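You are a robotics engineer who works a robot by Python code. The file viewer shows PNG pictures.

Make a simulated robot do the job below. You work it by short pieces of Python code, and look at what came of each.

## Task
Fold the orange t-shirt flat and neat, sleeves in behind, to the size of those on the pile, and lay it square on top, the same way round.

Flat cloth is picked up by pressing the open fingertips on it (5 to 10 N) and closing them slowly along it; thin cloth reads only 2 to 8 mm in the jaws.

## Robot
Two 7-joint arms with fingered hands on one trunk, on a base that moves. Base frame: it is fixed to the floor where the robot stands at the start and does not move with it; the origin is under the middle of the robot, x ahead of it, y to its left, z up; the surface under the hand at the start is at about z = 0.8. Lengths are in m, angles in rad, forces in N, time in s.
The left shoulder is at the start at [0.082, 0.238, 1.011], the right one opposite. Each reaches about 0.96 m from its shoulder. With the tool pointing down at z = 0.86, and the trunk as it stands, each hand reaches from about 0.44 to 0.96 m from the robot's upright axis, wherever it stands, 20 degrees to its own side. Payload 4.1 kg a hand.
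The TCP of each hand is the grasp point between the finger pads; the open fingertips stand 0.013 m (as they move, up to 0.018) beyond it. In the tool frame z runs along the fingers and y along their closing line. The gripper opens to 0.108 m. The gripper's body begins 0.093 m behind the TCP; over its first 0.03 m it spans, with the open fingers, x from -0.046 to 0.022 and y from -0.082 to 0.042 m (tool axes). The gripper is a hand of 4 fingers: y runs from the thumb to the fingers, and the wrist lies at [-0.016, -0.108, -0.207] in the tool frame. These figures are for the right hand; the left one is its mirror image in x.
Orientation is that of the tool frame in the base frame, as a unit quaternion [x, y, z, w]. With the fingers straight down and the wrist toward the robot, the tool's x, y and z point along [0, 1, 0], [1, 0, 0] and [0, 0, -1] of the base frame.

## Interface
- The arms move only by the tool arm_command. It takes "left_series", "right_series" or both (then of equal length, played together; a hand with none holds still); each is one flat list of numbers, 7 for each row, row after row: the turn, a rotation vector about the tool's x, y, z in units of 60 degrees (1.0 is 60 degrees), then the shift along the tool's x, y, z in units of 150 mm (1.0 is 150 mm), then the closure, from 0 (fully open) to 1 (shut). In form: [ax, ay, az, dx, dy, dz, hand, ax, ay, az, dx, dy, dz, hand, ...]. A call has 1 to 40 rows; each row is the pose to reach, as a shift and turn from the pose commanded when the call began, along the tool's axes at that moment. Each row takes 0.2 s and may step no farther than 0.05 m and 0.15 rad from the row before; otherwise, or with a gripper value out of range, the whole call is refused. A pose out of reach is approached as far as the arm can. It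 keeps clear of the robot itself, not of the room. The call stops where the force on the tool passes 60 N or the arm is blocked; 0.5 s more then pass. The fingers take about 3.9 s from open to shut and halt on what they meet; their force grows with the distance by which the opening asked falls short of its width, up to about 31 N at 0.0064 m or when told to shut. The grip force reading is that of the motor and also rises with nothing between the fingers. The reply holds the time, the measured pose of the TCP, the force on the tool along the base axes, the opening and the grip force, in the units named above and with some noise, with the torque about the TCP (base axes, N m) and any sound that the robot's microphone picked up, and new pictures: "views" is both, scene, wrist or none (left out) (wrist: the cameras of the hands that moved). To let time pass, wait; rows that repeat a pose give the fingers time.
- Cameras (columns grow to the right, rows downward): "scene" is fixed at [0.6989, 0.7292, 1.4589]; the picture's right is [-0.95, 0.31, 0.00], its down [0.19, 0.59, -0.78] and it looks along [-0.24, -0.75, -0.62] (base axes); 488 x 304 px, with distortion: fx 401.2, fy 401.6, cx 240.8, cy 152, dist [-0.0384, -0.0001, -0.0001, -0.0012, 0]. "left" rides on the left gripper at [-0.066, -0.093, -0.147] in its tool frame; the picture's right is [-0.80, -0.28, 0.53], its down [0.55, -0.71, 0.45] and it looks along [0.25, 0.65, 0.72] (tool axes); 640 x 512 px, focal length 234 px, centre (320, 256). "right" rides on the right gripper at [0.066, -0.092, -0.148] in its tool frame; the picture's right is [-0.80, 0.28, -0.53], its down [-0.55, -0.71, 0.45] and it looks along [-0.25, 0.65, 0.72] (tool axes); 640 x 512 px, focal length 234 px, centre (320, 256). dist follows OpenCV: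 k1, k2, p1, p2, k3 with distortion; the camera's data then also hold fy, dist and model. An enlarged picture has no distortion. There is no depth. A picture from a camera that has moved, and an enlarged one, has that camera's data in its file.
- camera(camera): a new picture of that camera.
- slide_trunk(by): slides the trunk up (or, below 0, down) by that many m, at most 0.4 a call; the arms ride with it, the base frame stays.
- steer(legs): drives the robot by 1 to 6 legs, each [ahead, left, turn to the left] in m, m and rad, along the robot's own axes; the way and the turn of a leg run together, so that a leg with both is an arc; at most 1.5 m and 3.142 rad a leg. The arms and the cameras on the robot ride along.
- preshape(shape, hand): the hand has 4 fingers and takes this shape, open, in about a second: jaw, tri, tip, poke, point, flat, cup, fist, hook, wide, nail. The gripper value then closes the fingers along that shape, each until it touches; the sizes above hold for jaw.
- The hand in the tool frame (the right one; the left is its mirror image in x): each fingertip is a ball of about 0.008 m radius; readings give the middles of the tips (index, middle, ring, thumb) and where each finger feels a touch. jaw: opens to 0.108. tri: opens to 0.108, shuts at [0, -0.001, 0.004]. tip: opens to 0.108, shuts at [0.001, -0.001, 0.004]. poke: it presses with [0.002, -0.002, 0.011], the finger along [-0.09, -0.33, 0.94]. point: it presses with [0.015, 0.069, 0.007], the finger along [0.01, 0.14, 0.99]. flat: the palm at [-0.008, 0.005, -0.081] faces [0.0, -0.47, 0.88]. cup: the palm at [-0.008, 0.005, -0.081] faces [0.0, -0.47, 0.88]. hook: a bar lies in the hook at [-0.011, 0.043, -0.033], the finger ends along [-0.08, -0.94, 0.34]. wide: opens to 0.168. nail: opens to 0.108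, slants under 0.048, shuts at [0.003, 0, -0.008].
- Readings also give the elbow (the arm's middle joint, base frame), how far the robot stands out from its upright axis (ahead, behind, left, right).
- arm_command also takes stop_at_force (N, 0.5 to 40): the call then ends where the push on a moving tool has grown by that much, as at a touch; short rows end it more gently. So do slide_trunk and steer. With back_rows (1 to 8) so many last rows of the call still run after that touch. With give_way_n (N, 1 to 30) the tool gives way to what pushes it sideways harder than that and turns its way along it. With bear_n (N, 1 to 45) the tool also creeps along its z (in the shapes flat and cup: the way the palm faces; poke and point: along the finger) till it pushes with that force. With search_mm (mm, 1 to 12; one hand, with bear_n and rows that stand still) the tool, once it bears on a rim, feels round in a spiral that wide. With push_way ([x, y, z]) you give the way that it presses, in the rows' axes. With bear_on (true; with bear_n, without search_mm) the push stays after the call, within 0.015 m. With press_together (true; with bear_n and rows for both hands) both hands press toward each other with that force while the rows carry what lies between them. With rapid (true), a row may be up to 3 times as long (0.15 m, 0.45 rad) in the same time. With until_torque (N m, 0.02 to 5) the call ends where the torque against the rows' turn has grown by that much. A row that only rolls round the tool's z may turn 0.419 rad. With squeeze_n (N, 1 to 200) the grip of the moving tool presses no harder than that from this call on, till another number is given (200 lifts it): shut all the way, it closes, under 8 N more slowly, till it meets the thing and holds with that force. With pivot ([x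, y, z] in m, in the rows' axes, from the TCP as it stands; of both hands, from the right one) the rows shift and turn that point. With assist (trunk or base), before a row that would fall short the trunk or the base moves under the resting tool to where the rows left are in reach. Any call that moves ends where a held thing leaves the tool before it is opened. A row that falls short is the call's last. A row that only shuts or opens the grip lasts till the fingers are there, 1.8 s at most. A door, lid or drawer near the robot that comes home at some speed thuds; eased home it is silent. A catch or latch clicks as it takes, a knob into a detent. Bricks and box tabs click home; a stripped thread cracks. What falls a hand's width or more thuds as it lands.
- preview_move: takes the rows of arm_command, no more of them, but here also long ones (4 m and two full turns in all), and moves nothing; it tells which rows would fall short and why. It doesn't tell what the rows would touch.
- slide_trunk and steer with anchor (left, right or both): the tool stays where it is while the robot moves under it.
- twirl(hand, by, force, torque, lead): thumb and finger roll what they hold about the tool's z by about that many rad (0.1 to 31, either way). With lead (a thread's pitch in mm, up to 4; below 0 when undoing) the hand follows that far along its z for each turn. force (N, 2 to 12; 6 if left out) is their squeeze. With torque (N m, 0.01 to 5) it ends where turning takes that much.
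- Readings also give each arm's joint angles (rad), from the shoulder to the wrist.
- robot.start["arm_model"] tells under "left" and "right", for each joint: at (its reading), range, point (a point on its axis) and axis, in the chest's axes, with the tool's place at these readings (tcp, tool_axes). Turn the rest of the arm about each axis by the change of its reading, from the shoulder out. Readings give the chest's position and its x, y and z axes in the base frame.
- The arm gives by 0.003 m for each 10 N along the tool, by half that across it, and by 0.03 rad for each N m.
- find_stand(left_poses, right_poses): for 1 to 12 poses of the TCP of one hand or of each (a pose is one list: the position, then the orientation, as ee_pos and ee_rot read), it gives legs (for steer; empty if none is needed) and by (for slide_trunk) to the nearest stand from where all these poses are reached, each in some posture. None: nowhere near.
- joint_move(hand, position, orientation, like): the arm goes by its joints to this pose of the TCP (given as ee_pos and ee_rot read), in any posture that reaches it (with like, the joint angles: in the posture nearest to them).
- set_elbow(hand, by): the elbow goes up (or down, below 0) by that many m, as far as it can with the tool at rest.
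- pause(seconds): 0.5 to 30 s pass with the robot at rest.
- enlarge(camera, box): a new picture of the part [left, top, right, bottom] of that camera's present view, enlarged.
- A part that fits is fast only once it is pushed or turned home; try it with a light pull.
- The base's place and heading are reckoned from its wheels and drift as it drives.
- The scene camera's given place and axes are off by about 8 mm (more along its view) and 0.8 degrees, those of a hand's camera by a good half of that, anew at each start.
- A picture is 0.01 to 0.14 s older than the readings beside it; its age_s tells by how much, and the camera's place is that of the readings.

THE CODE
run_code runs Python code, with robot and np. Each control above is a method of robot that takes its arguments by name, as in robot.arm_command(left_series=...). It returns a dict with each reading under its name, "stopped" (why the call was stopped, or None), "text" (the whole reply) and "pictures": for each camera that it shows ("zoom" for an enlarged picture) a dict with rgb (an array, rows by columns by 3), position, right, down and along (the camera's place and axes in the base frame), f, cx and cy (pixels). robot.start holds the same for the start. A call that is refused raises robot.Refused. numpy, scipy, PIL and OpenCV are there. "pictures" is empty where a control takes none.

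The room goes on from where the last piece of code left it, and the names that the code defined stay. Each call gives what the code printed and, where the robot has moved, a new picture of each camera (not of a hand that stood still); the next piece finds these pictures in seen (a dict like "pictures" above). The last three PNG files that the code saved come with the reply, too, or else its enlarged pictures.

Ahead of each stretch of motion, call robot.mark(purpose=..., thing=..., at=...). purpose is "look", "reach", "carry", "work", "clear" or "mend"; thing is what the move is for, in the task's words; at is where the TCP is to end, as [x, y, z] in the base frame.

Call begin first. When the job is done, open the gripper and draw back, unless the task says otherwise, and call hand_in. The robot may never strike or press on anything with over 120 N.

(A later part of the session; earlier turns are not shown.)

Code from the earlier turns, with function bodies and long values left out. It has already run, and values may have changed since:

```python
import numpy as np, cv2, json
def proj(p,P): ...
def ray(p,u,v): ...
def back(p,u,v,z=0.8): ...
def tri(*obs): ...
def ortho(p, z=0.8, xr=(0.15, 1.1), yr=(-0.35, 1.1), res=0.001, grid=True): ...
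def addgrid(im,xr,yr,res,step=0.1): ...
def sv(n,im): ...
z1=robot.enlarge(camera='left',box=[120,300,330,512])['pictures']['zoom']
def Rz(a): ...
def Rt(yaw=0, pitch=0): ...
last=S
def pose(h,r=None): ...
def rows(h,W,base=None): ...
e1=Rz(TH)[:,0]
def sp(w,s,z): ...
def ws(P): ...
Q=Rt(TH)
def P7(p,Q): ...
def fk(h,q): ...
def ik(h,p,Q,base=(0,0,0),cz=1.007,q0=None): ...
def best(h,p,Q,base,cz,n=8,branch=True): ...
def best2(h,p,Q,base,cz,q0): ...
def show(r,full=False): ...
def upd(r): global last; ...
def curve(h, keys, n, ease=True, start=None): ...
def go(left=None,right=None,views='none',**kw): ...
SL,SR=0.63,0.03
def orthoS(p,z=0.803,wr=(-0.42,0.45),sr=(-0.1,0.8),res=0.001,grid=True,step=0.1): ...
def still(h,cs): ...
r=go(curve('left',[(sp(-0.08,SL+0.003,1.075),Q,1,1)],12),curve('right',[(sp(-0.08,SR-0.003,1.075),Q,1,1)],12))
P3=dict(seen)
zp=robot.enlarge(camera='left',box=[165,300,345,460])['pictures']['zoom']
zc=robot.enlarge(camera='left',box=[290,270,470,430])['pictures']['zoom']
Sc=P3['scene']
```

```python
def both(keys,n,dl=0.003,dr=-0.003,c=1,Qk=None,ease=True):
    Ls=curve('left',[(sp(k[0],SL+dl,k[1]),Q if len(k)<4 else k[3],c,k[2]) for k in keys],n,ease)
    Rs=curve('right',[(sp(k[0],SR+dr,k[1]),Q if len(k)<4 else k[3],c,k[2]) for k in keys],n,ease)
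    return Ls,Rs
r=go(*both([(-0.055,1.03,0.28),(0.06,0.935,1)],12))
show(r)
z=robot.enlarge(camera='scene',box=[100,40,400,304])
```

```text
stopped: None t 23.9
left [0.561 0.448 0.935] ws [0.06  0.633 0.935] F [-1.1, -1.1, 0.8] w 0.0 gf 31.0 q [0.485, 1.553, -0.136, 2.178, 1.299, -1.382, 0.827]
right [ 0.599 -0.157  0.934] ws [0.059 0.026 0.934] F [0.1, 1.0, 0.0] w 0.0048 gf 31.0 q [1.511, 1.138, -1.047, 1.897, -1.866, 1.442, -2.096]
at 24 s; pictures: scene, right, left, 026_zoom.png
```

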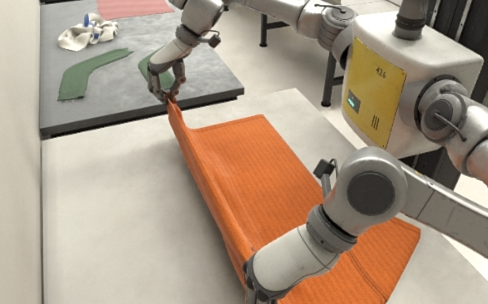

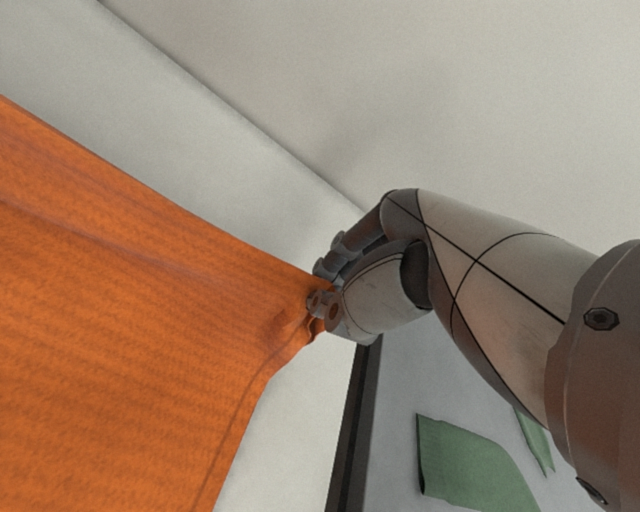

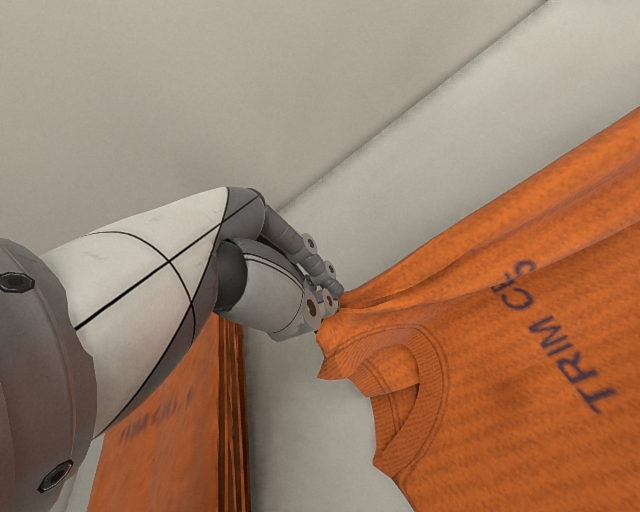

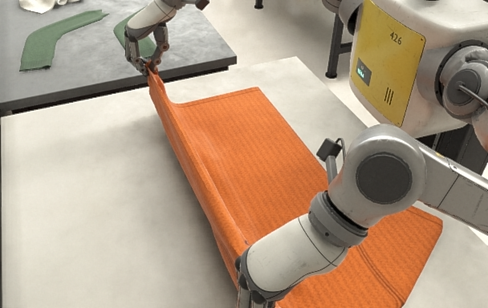

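```python
r=go(*both([(0.105,0.885,0.42),(0.16,0.84,0.8),(0.19,0.824,1)],12))
show(r)
P4=dict(seen)
z=robot.camera(camera='scene')['pictures']['scene']
sv('a',orthoS(z))
```

```text
stopped: None t 27.6
left [0.69  0.456 0.824] ws [0.189 0.632 0.824] F [-1.1, 2.3, 0.5] w 0.0 gf 30.7 q [0.7, 1.203, -0.471, 1.796, 1.0, -1.304, 0.667]
right [ 0.729 -0.148  0.825] ws [0.19  0.027 0.825] F [-0.6, -0.3, 0.7] w 0.0045 gf 31.2 q [1.386, 0.916, -1.141, 1.482, -2.028, 1.199, -2.292]
at 28 s; pictures: scene, right, left, a.png
```

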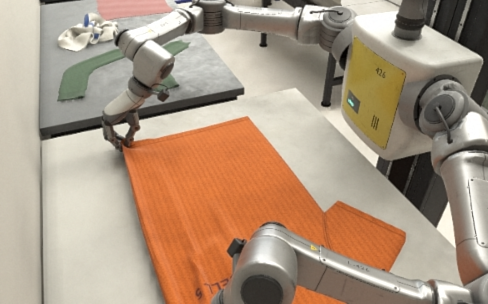

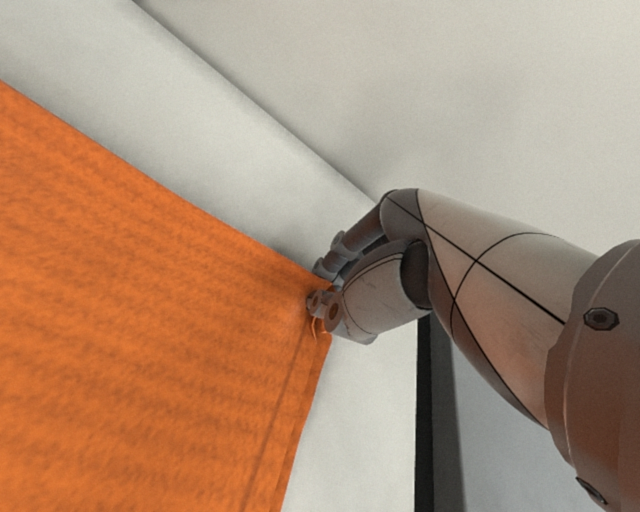

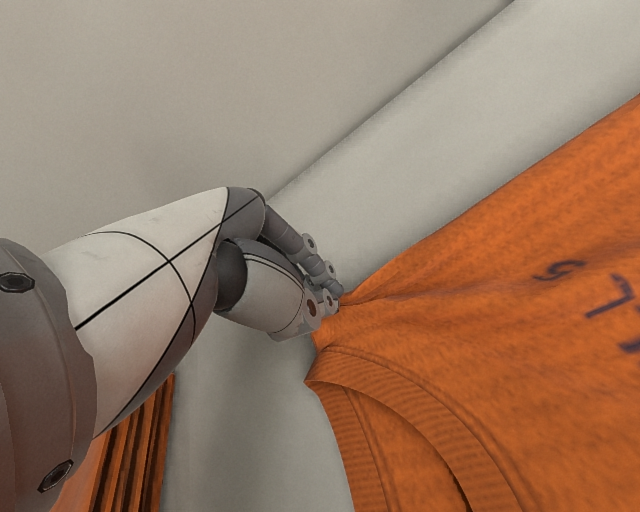

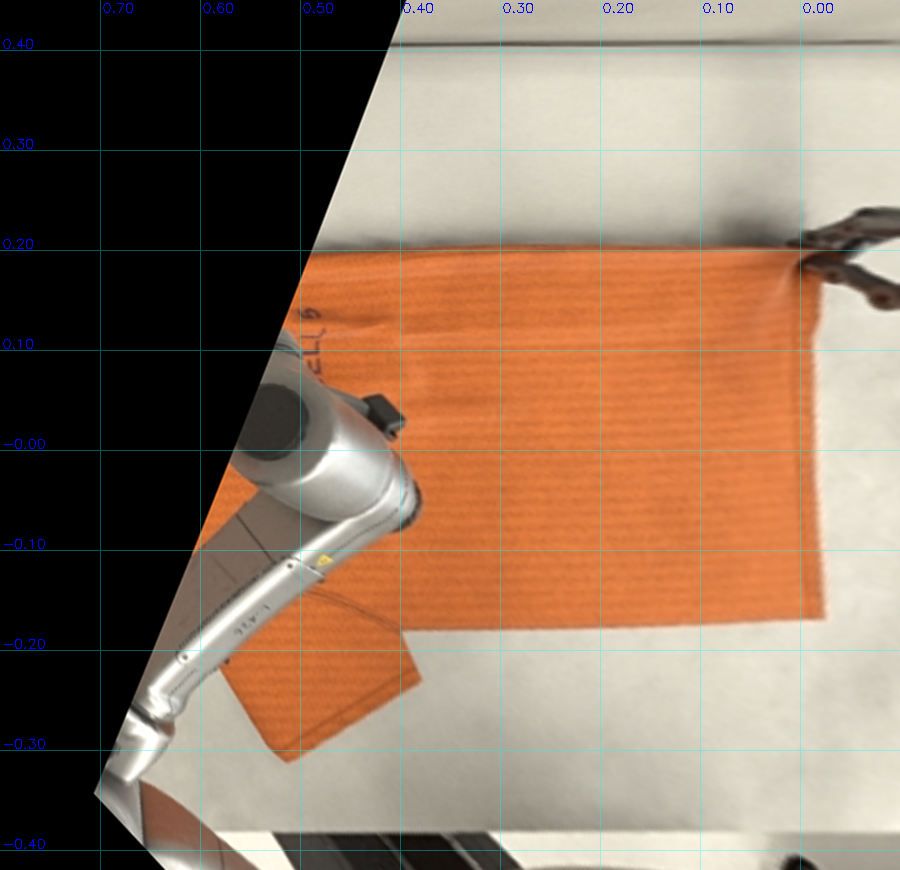

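```python
robot.mark(purpose='clear',thing='orange t-shirt, let go of the far fold',at=[float(x) for x in sp(0.2,SL,0.88)])
Ls=curve('left',[(sp(0.207,SL+0.003,0.827),Q,0.66,0.62),(sp(0.205,SL+0.003,0.885),Q,0.5,1)],12,ease=False)
Rs=curve('right',[(sp(0.207,SR-0.003,0.827),Q,0.66,0.62),(sp(0.205,SR-0.003,0.885),Q,0.5,1)],12,ease=False)
r=go(Ls,Rs);show(r)
P5={k:robot.camera(camera=k)['pictures'][k] for k in ('scene','left','right')}
sv('a',orthoS(P5['scene']))
sv('c',np.hstack([orthoS(P5['left'],z=0.808,wr=(-0.05,0.32),sr=(0.35,0.75),res=0.0006,step=0.05),orthoS(P5['right'],z=0.808,wr=(-0.05,0.32),sr=(-0.08,0.3),res=0.0006,step=0.05)]))
```

```text
stopped: None t 30.6
left [0.706 0.458 0.885] ws [0.206 0.633 0.885] F [-1.1, 0.0, 0.5] w 0.0501 gf 0.1 q [0.84, 1.201, -0.468, 1.723, 1.068, -1.396, 0.616]
right [ 0.744 -0.148  0.885] ws [0.205 0.027 0.885] F [1.2, -0.1, -1.5] w 0.049 gf 0.0 q [1.47, 0.911, -1.112, 1.4, -1.951, 1.257, -2.365]
at 31 s; pictures: scene, right, left, a.png, c.png
```

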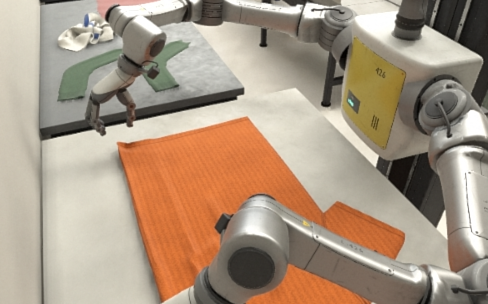

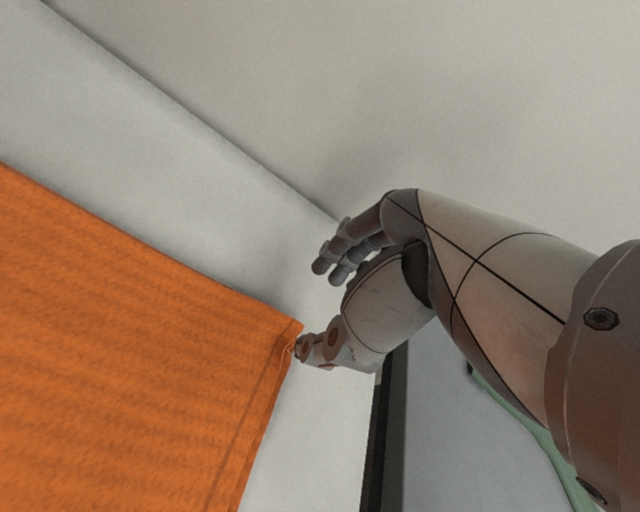

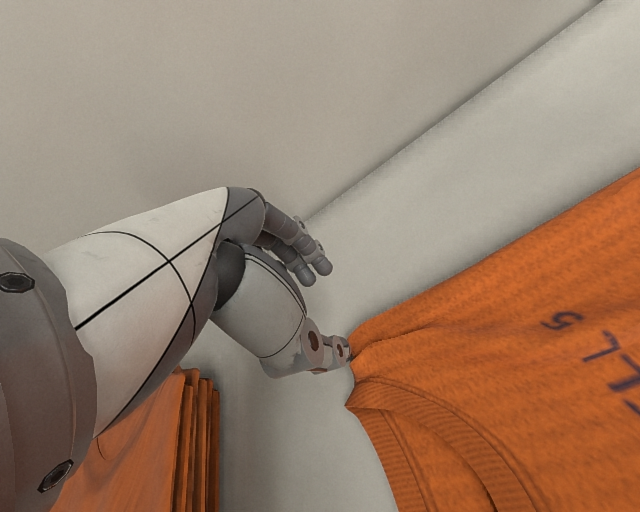

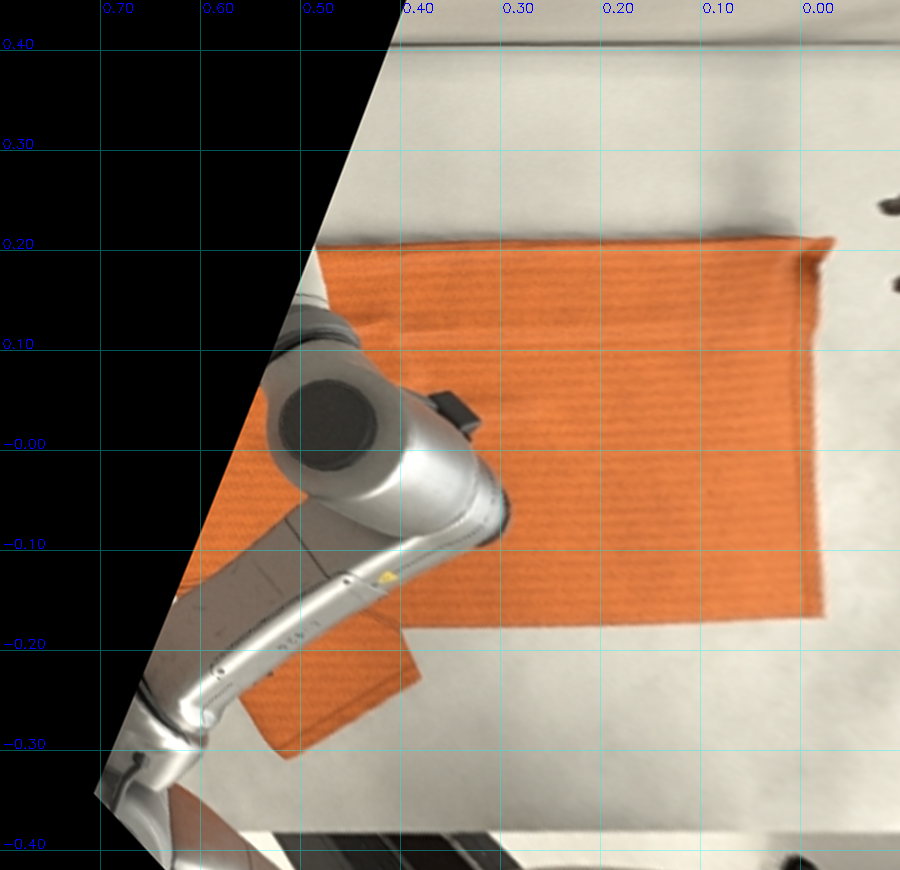

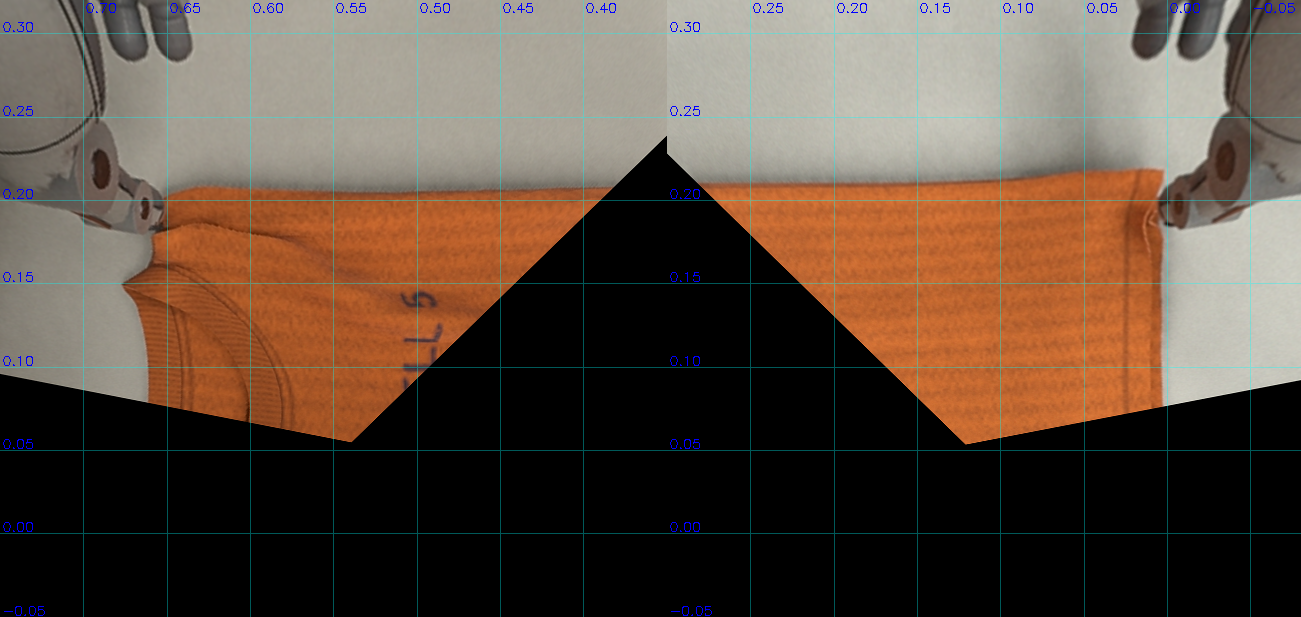

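```python
robot.mark(purpose='reach',thing='orange t-shirt, near fold line at shoulder and hem',at=[float(x) for x in sp(-0.077,0.622,0.815)])
r=go(curve('left',[(sp(0.05,0.626,0.895),Q,0.5,0.5),(sp(-0.077,0.622,0.865),Q,0.5,1)],10),curve('right',[(sp(0.05,0.028,0.895),Q,0.5,0.5),(sp(-0.064,0.028,0.865),Q,0.5,1)],10))
show(r)
P6={k:robot.camera(camera=k)['pictures'][k] for k in ('scene','left','right')}
sv('a',orthoS(P6['scene']))
sv('c',np.hstack([orthoS(P6['left'],z=0.805,wr=(-0.25,0.27),sr=(0.3,0.75),res=0.0006,step=0.05),orthoS(P6['right'],z=0.805,wr=(-0.25,0.27),sr=(-0.08,0.35),res=0.0006,step=0.05)]))
```

```text
stopped: None t 33.4
left [0.425 0.429 0.865] ws [-0.077  0.622  0.865] F [-0.5, 0.4, 0.2] w 0.0524 gf 0.0 q [0.169, 2.48, -0.78, 2.513, 0.4, -0.246, 1.864]
right [ 0.475 -0.164  0.865] ws [-0.064  0.027  0.865] F [1.5, -0.8, 0.6] w 0.0518 gf 0.0 q [1.414, 1.236, -1.056, 2.342, -1.951, 1.478, -1.761]
at 33 s; pictures: scene, right, left, a.png, c.png
```

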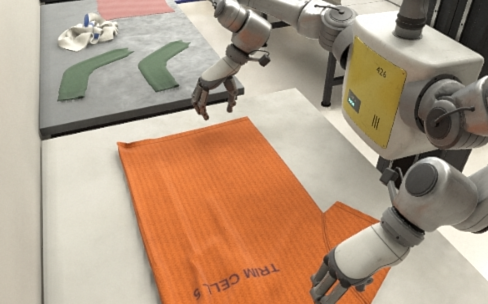

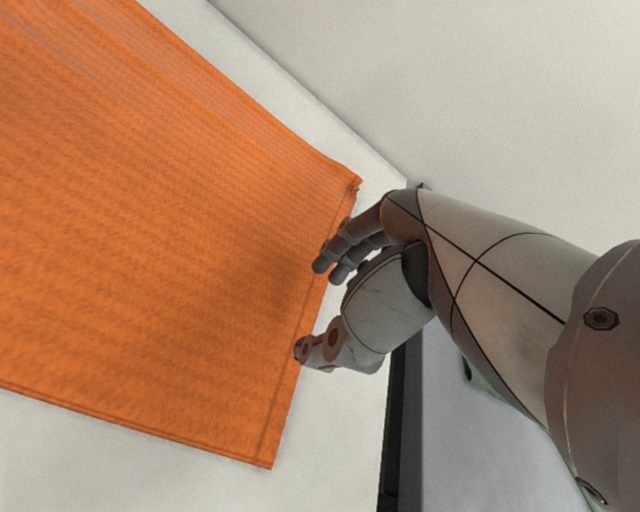

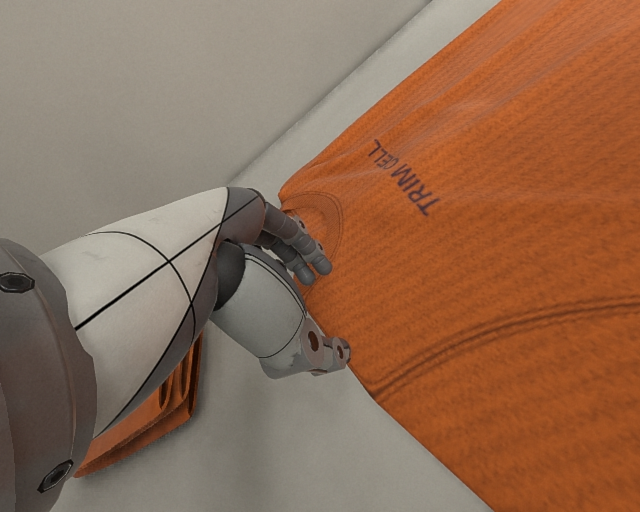

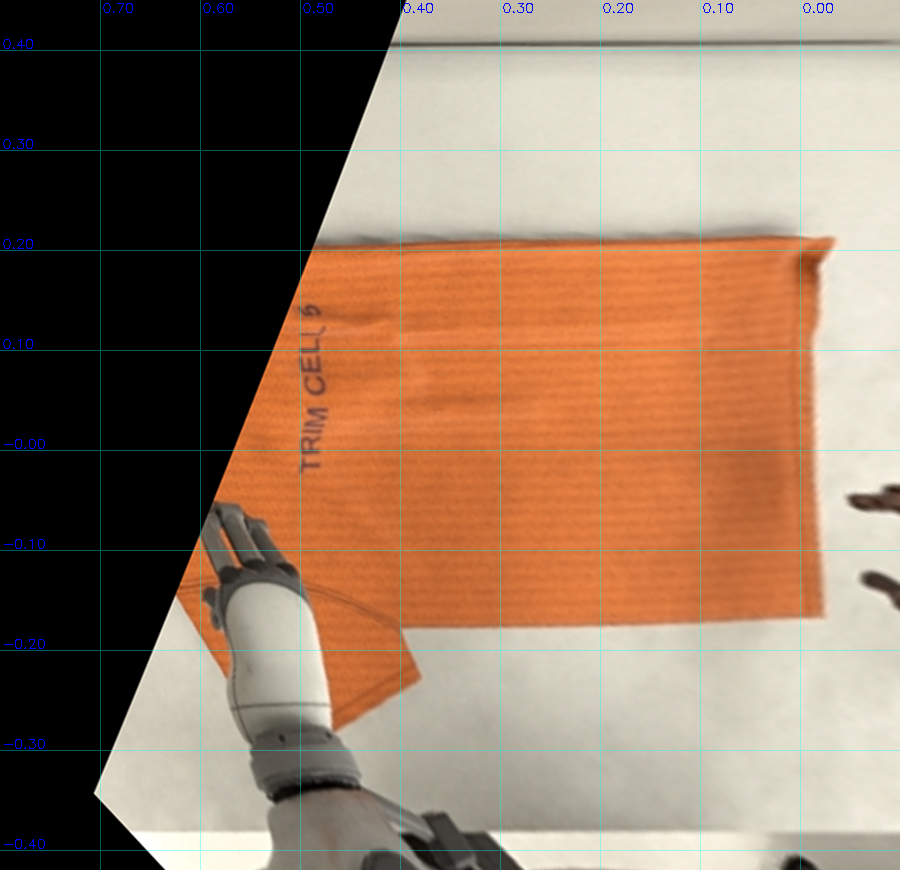

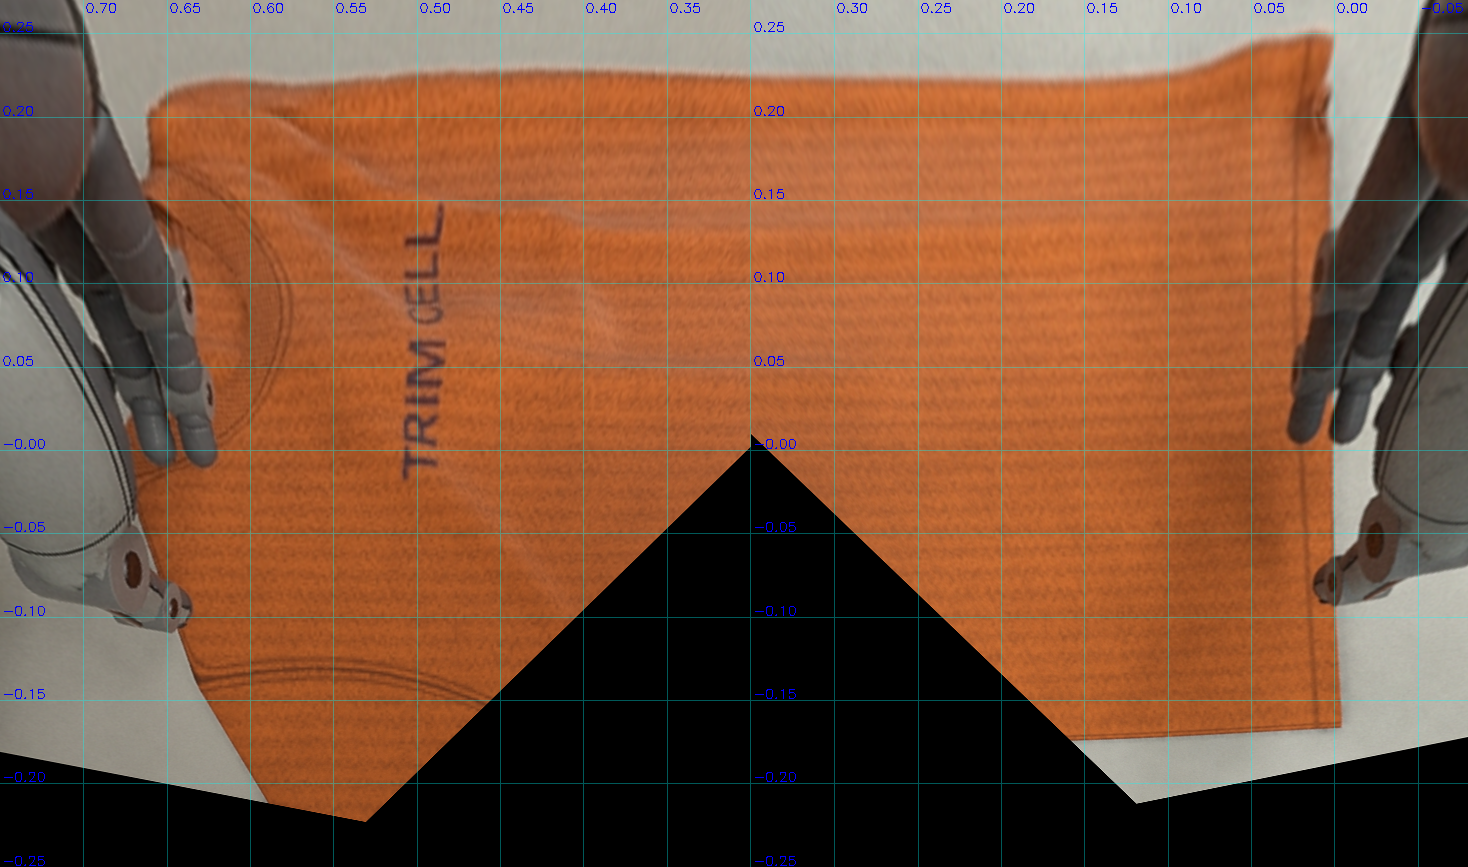

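```python
print(last['left_elbow'],last['chest position'],last['stands out'])
path=[(-0.077,0.812),(-0.05,0.812),(0.0,0.88),(0.1,0.98),(0.19,1.07),(0.05,0.93),(-0.055,0.82),(-0.08,0.83),(-0.08,0.88)]
r=robot.preview_move(left_series=rows('left',[(sp(w,0.622,z),Q,0.5) for w,z in path]),right_series=rows('right',[(sp(w+0.012,0.028,z),Q,0.5) for w,z in path]))
print(r['text'])
for base in [(0,0,0),(-0.07,0,0)]:
  for w,z in [(-0.077,0.812),(0.19,1.07)]:
    print(base,w,z,*best2('left',sp(w,0.622,z),Q,base,1.007,np.array(last['left_joint angles'])))
    print(base,w,z,*best2('right',sp(w+0.012,0.028,z),Q,base,1.007,np.array(last['right_joint angles'])))
```

```text
[0.062, 0.492, 1.297] [0.0023, 0.0007, 1.0072] [0.55, 0.29, 0.57, 0.59]
left hand would fall short: row 8, 9 (row 8: joint 1, 4 at its end (1 is at the shoulder); short by 0.009 m and 0.0 rad; another posture of the arm reaches the last pose; with assist the robot looks for a place from which the rows are in reach)
left fingertips at the last pose, as now bent (base frame): [[0.457, 0.422, 0.875], [0.457, 0.44, 0.875], [0.456, 0.458, 0.878], [0.387, 0.43, 0.876]]
right fingertips at the last pose, as now bent (base frame): [[0.506, -0.152, 0.876], [0.507, -0.171, 0.876], [0.508, -0.189, 0.88], [0.437, -0.168, 0.877]]
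(0, 0, 0) -0.077 0.812 [-0.09   2.435 -0.698  2.4   -0.192 -0.243  2.412] 0.01 0.11 [0.112 0.504 1.279]
(0, 0, 0) -0.077 0.812 [ 1.416  1.209 -1.219  2.373 -2.077  1.412 -1.668] 0.01 0.14 [ 0.353 -0.513  1.077]
(0, 0, 0) 0.19 1.07 [-0.794  2.474  0.905  1.418  1.976 -0.961  0.485] 0.01 0.09 [0.241 0.48  1.245]
(0, 0, 0) 0.19 1.07 [ 1.897  0.936 -1.38   1.158 -1.569  1.316 -2.544] 0.0 0.46 [ 0.401 -0.392  1.196]
(-0.07, 0, 0) -0.077 0.812 [-0.578  1.933  0.269  2.375  0.905 -0.766  1.27 ] 0.01 0.14 [0.035 0.6   1.13 ]
(-0.07, 0, 0) -0.077 0.812 [ 1.968  1.126 -1.941  2.144 -2.019  0.942 -1.585] 0.0 0.37 [ 0.287 -0.451  1.203]
(-0.07, 0, 0) 0.19 1.07 [-1.152  2.566  1.358  1.142  1.798 -1.065  0.425] 0.32 0.0 [0.232 0.467 1.196]
(-0.07, 0, 0) 0.19 1.07 [ 1.869  0.761 -1.351  0.779 -1.569  1.293 -2.764] 0.01 0.24 [ 0.363 -0.335  1.179]
at 33 s; pictures: scene
```

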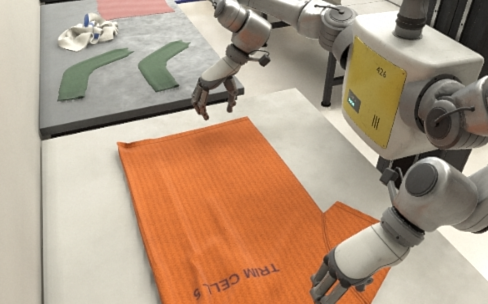

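```python
r=upd(robot.steer(legs=[[-0.07,0,0]],anchor='both'));show(r);print(r['left_elbow'],r['robot x, y, heading'])
path=[(-0.077,0.812),(-0.05,0.812),(0.0,0.88),(0.1,0.98),(0.19,1.07),(0.05,0.93),(-0.055,0.82),(-0.08,0.83),(-0.08,0.88)]
r=robot.preview_move(left_series=rows('left',[(sp(w,0.622,z),Q,0.5) for w,z in path]),right_series=rows('right',[(sp(w+0.012,0.028,z),Q,0.5) for w,z in path]))
print(r['text'])
P7_={k:robot.camera(camera=k)['pictures'][k] for k in ('left','right')}
sv('c',np.hstack([orthoS(P7_['left'],z=0.805,wr=(-0.25,0.27),sr=(0.3,0.75),res=0.0006,step=0.05),orthoS(P7_['right'],z=0.805,wr=(-0.25,0.27),sr=(-0.08,0.35),res=0.0006,step=0.05)]))
```

```text
stopped: None t 35.6
left [0.427 0.428 0.865] ws [-0.075  0.621  0.865] F [-1.4, 1.1, 0.7] w 0.0524 gf 0.1 q [-0.161, 2.48, -0.41, 2.334, 0.538, -0.216, 1.869]
right [ 0.476 -0.164  0.865] ws [-0.063  0.027  0.865] F [-0.2, -0.9, 0.1] w 0.0518 gf 0.1 q [1.396, 1.189, -1.075, 2.128, -1.974, 1.403, -1.929]
[0.06, 0.486, 1.295] [-0.0689, -0.0007, 0.001]
every row is in reach
left fingertips at the last pose, as now bent (base frame): [[0.456, 0.422, 0.875], [0.456, 0.44, 0.875], [0.455, 0.458, 0.879], [0.387, 0.43, 0.876]]
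right fingertips at the last pose, as now bent (base frame): [[0.506, -0.152, 0.876], [0.507, -0.171, 0.876], [0.508, -0.189, 0.88], [0.437, -0.168, 0.877]]
at 36 s; pictures: scene, c.png
```

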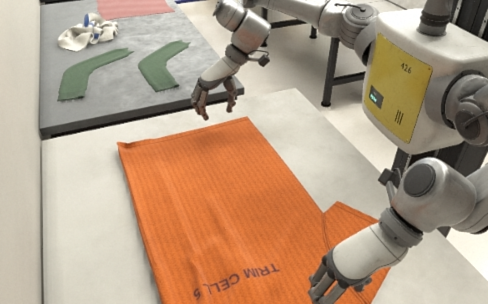

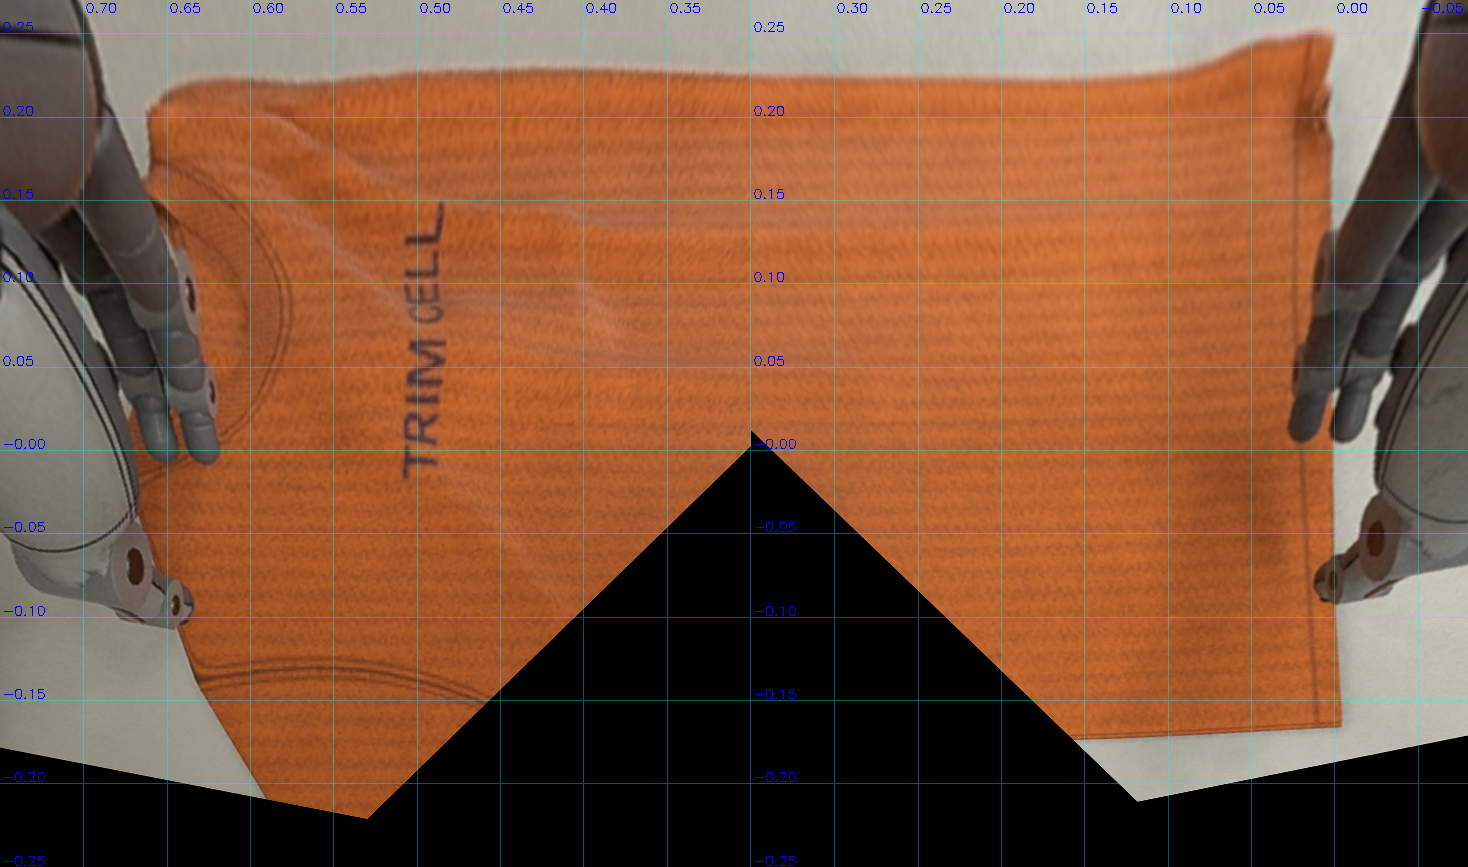

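```python
r=upd(robot.set_elbow(hand='left',by=-0.25));show(r);print(r['left_elbow'])
WL,WR=-0.077,-0.064; SL,SR=0.622,0.028
r=go(curve('left',[(sp(WL,SL,0.8175),Q,0.5,1)],4),curve('right',[(sp(WR,SR,0.8175),Q,0.5,1)],4))
show(r)
```

```text
stopped: None t 38.2
left [0.427 0.428 0.865] ws [-0.075  0.621  0.865] F [-0.1, -0.8, 2.0] w 0.0524 gf 0.1 q [1.049, 1.967, -1.199, 2.461, 1.073, -0.857, 1.148]
right [ 0.476 -0.164  0.865] ws [-0.063  0.027  0.865] F [0.7, -0.4, 0.4] w 0.0518 gf 0.1 q [1.398, 1.189, -1.075, 2.126, -1.972, 1.403, -1.929]
[0.02, 0.599, 1.144]
stopped: None t 39.4
left [0.424 0.429 0.818] ws [-0.078  0.622  0.818] F [-0.6, 1.7, 2.3] w 0.0524 gf 0.0 q [0.942, 1.93, -1.267, 2.454, 0.857, -0.787, 1.265]
right [ 0.475 -0.163  0.818] ws [-0.065  0.028  0.818] F [1.8, 0.0, 0.5] w 0.0518 gf 0.1 q [1.325, 1.161, -1.115, 2.152, -2.08, 1.368, -1.88]
at 39 s; pictures: scene, right, left
```

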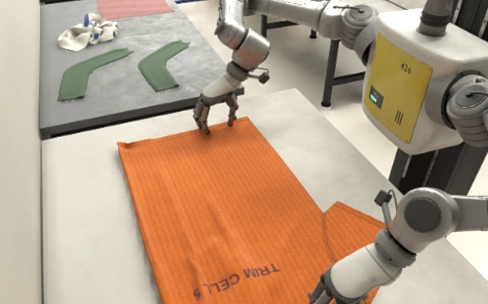

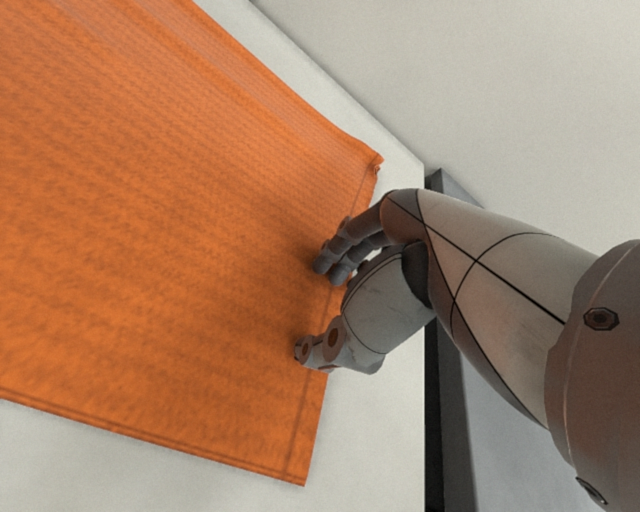

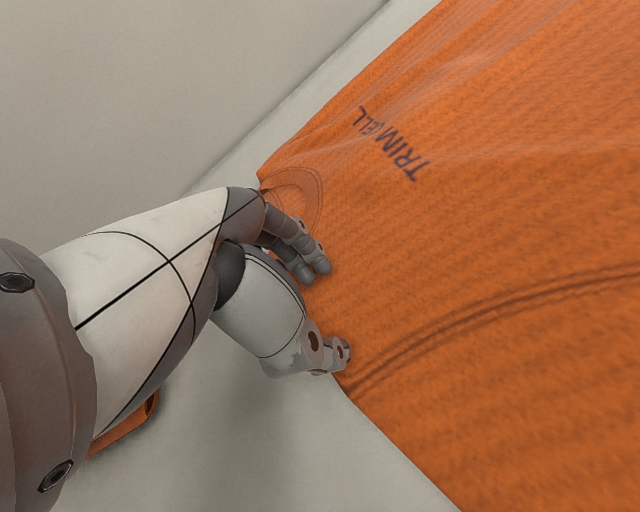

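```python
robot.mark(purpose='work',thing='orange t-shirt, pinch the near fold line',at=[float(x) for x in sp(WL+0.024,SL,0.814)])
def pinch(h,shift,c0=0.5,n0=7,n=14):
    p,Qq=pose(h)
    return [(p,Qq,c0)]*n0+[(p+shift*t,Qq,c0+(1-c0)*t) for t in np.arange(1,n+1)/n]+[(p+shift,Qq,1.0)]*2
r=go(pinch('left',0.024*e1),pinch('right',0.024*e1),bear_n=7)
show(r);print(r['left_fingertips'],r['right_fingertips'])
P8={k:robot.camera(camera=k)['pictures'][k] for k in ('scene',)}
sv('a',orthoS(P8['scene']))
a=robot.enlarge(camera='left',box=[260,220,420,380])['pictures']['zoom']['rgb']
b=robot.enlarge(camera='right',box=[230,220,390,380])['pictures']['zoom']['rgb']
sv('b',np.hstack([a,b]))
```

```text
stopped: None t 44.5
left [0.449 0.43  0.813] ws [-0.053  0.622  0.813] F [-1.4, -0.1, 4.5] w 0.0098 gf 31.1 q [0.951, 1.859, -1.25, 2.388, 0.88, -0.815, 1.244]
right [ 0.5   -0.162  0.814] ws [-0.04   0.027  0.814] F [-0.5, -2.2, 8.1] w 0.0062 gf 30.8 q [1.319, 1.134, -1.122, 2.07, -2.091, 1.337, -1.929]
[[-0.0017, 0.0117, 0.0033], [0.0104, 0.0124, 0.0034], [0.0271, 0.0093, 0.0006], [-0.002, -0.0002, -0.0014]] [[0.0091, 0.0108, 0.0035], [-0.0115, 0.009, 0.0029], [-0.0285, 0.0076, 0.0007], [0.0018, -0.0022, 0.0007]]
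at 45 s; pictures: scene, right, left, a.png, b.png
```

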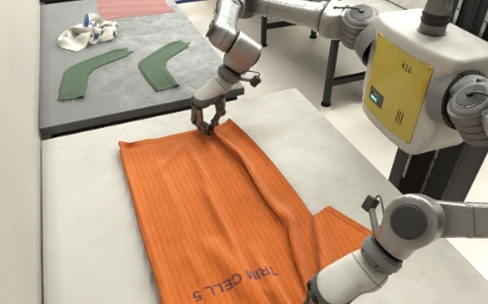

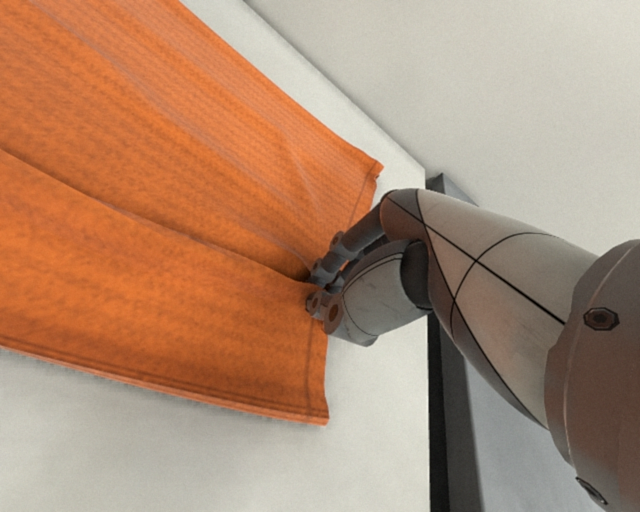

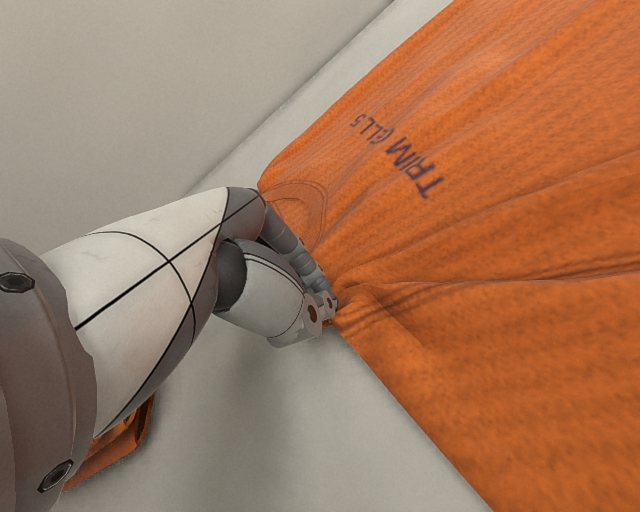

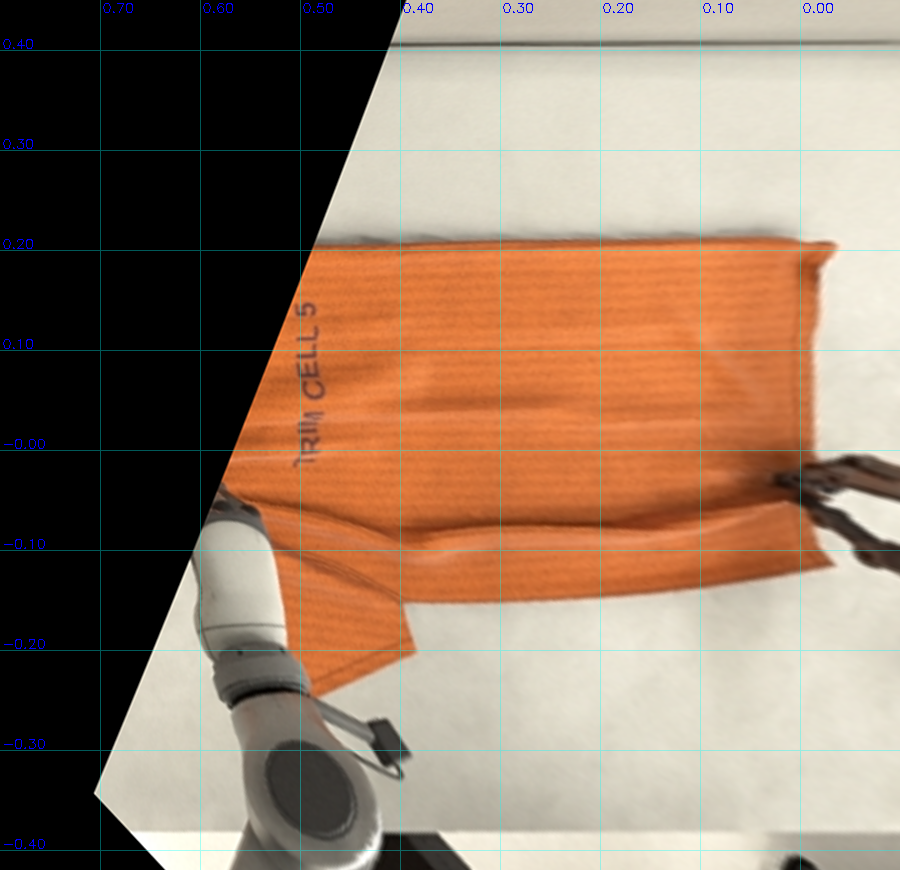

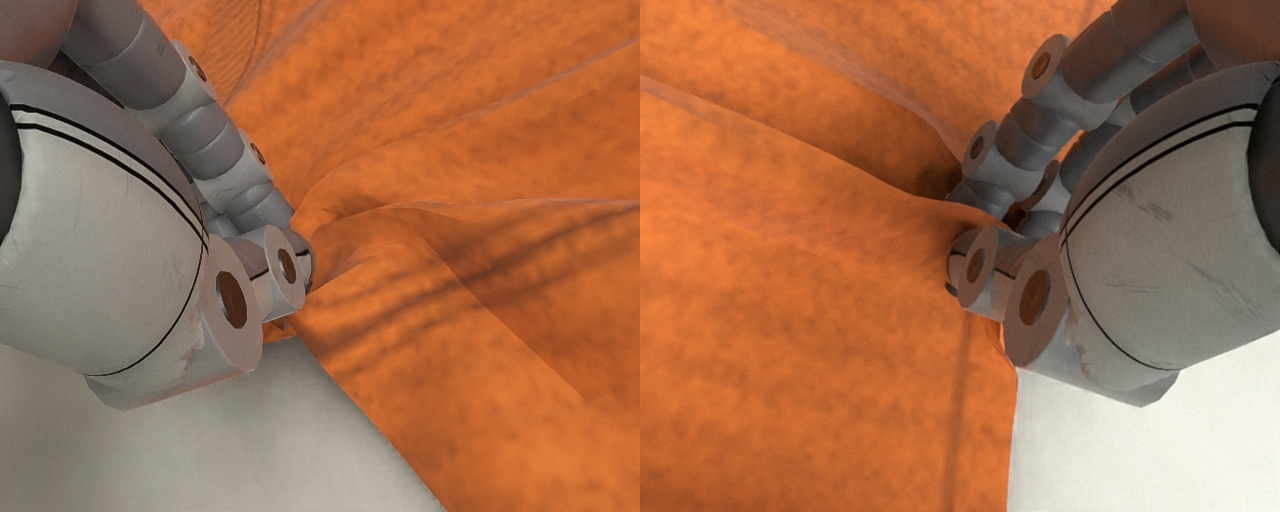

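```python
robot.mark(purpose='work',thing='orange t-shirt, fold the near side and sleeve in behind',at=[float(x) for x in sp(-0.053,SL,0.824)])
def both2(keys,n,dl=0.003,dr=-0.003,c=1,ease=True,dw=0.012):
    Ls=curve('left',[(sp(k[0],SL+dl,k[1]),Q if len(k)<4 else k[3],c,k[2]) for k in keys],n,ease)
    Rs=curve('right',[(sp(k[0]+dw,SR+dr,k[1]),Q if len(k)<4 else k[3],c,k[2]) for k in keys],n,ease)
    return Ls,Rs
r=go(*both2([(-0.045,0.835,0.35),(-0.005,0.885,1)],6,dl=0.002,dr=-0.003));show(r)
```

```text
stopped: None t 47.4
left [0.497 0.436 0.881] ws [-0.005  0.625  0.881] F [-0.4, 0.0, 1.8] w 0.0095 gf 31.4 q [1.107, 1.791, -1.131, 2.25, 1.201, -0.962, 1.018]
right [ 0.546 -0.16   0.881] ws [0.007 0.026 0.881] F [-0.4, 0.1, -0.9] w 0.0003 gf 30.5 q [1.428, 1.11, -1.082, 1.888, -1.958, 1.372, -2.089]
at 47 s; pictures: scene, right, left
```

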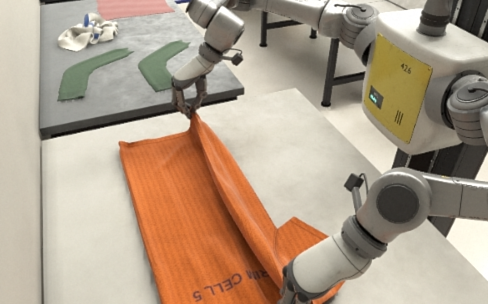

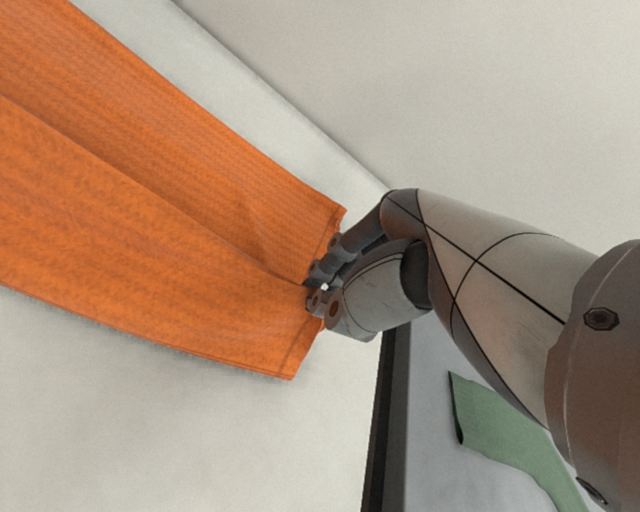

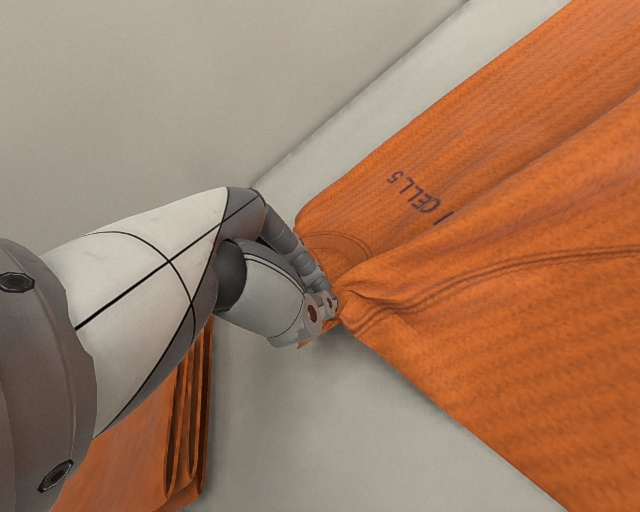

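```python
a=robot.enlarge(camera='left',box=[270,240,390,360])['pictures']['zoom']['rgb']
b=robot.enlarge(camera='right',box=[250,240,370,360])['pictures']['zoom']['rgb']
sv('b',np.hstack([a,b]))
sv('a',robot.enlarge(camera='scene',box=[150,70,260,170])['pictures']['zoom']['rgb'])
print(last['right_fingertips'],last['left_fingertips'])
```

```text
[[0.0108, 0.0096, 0.005], [-0.0095, 0.0082, 0.0032], [-0.0268, 0.0024, 0.0002], [0.0036, -0.0003, 0.0001]] [[-0.0017, 0.0117, 0.0033], [0.0104, 0.0124, 0.0034], [0.0271, 0.0093, 0.0006], [-0.002, -0.0002, -0.0014]]
at 47 s; pictures: b.png, a.png
```

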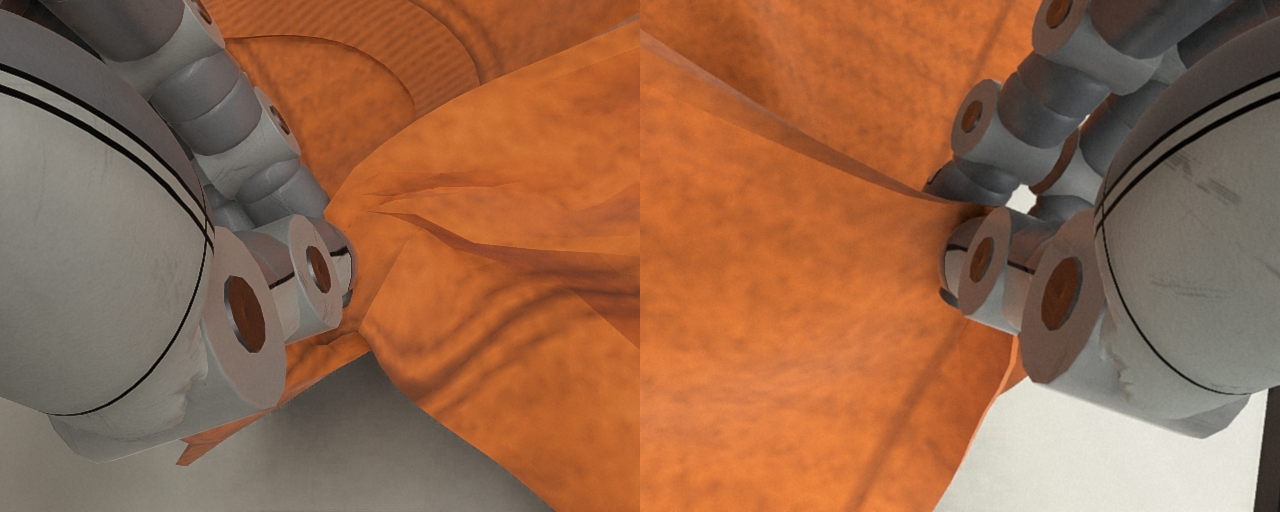

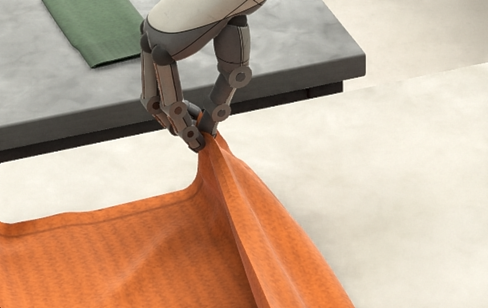

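```python
r=go(*both2([(0.178,1.068,1)],13,dl=0.002,dr=-0.003));show(r)
P9={k:robot.camera(camera=k)['pictures'][k] for k in ('scene','left','right')}
sv('a',robot.enlarge(camera='scene',box=[60,20,380,304])['pictures']['zoom']['rgb'])
sv('b',robot.enlarge(camera='left',box=[260,200,640,512])['pictures']['zoom']['rgb'])
```

```text
stopped: None t 51.3
left [0.68  0.448 1.068] ws [0.179 0.625 1.068] F [-1.2, -0.3, -0.4] w 0.0095 gf 31.3 q [1.566, 1.274, -1.045, 1.372, 1.426, -1.393, 0.524]
right [ 0.73  -0.15   1.067] ws [0.191 0.025 1.067] F [-0.1, 0.8, -0.8] w 0.0003 gf 30.7 q [1.754, 0.773, -1.044, 0.881, -1.82, 1.421, -2.728]
at 52 s; pictures: scene, right, left, a.png, b.png
```

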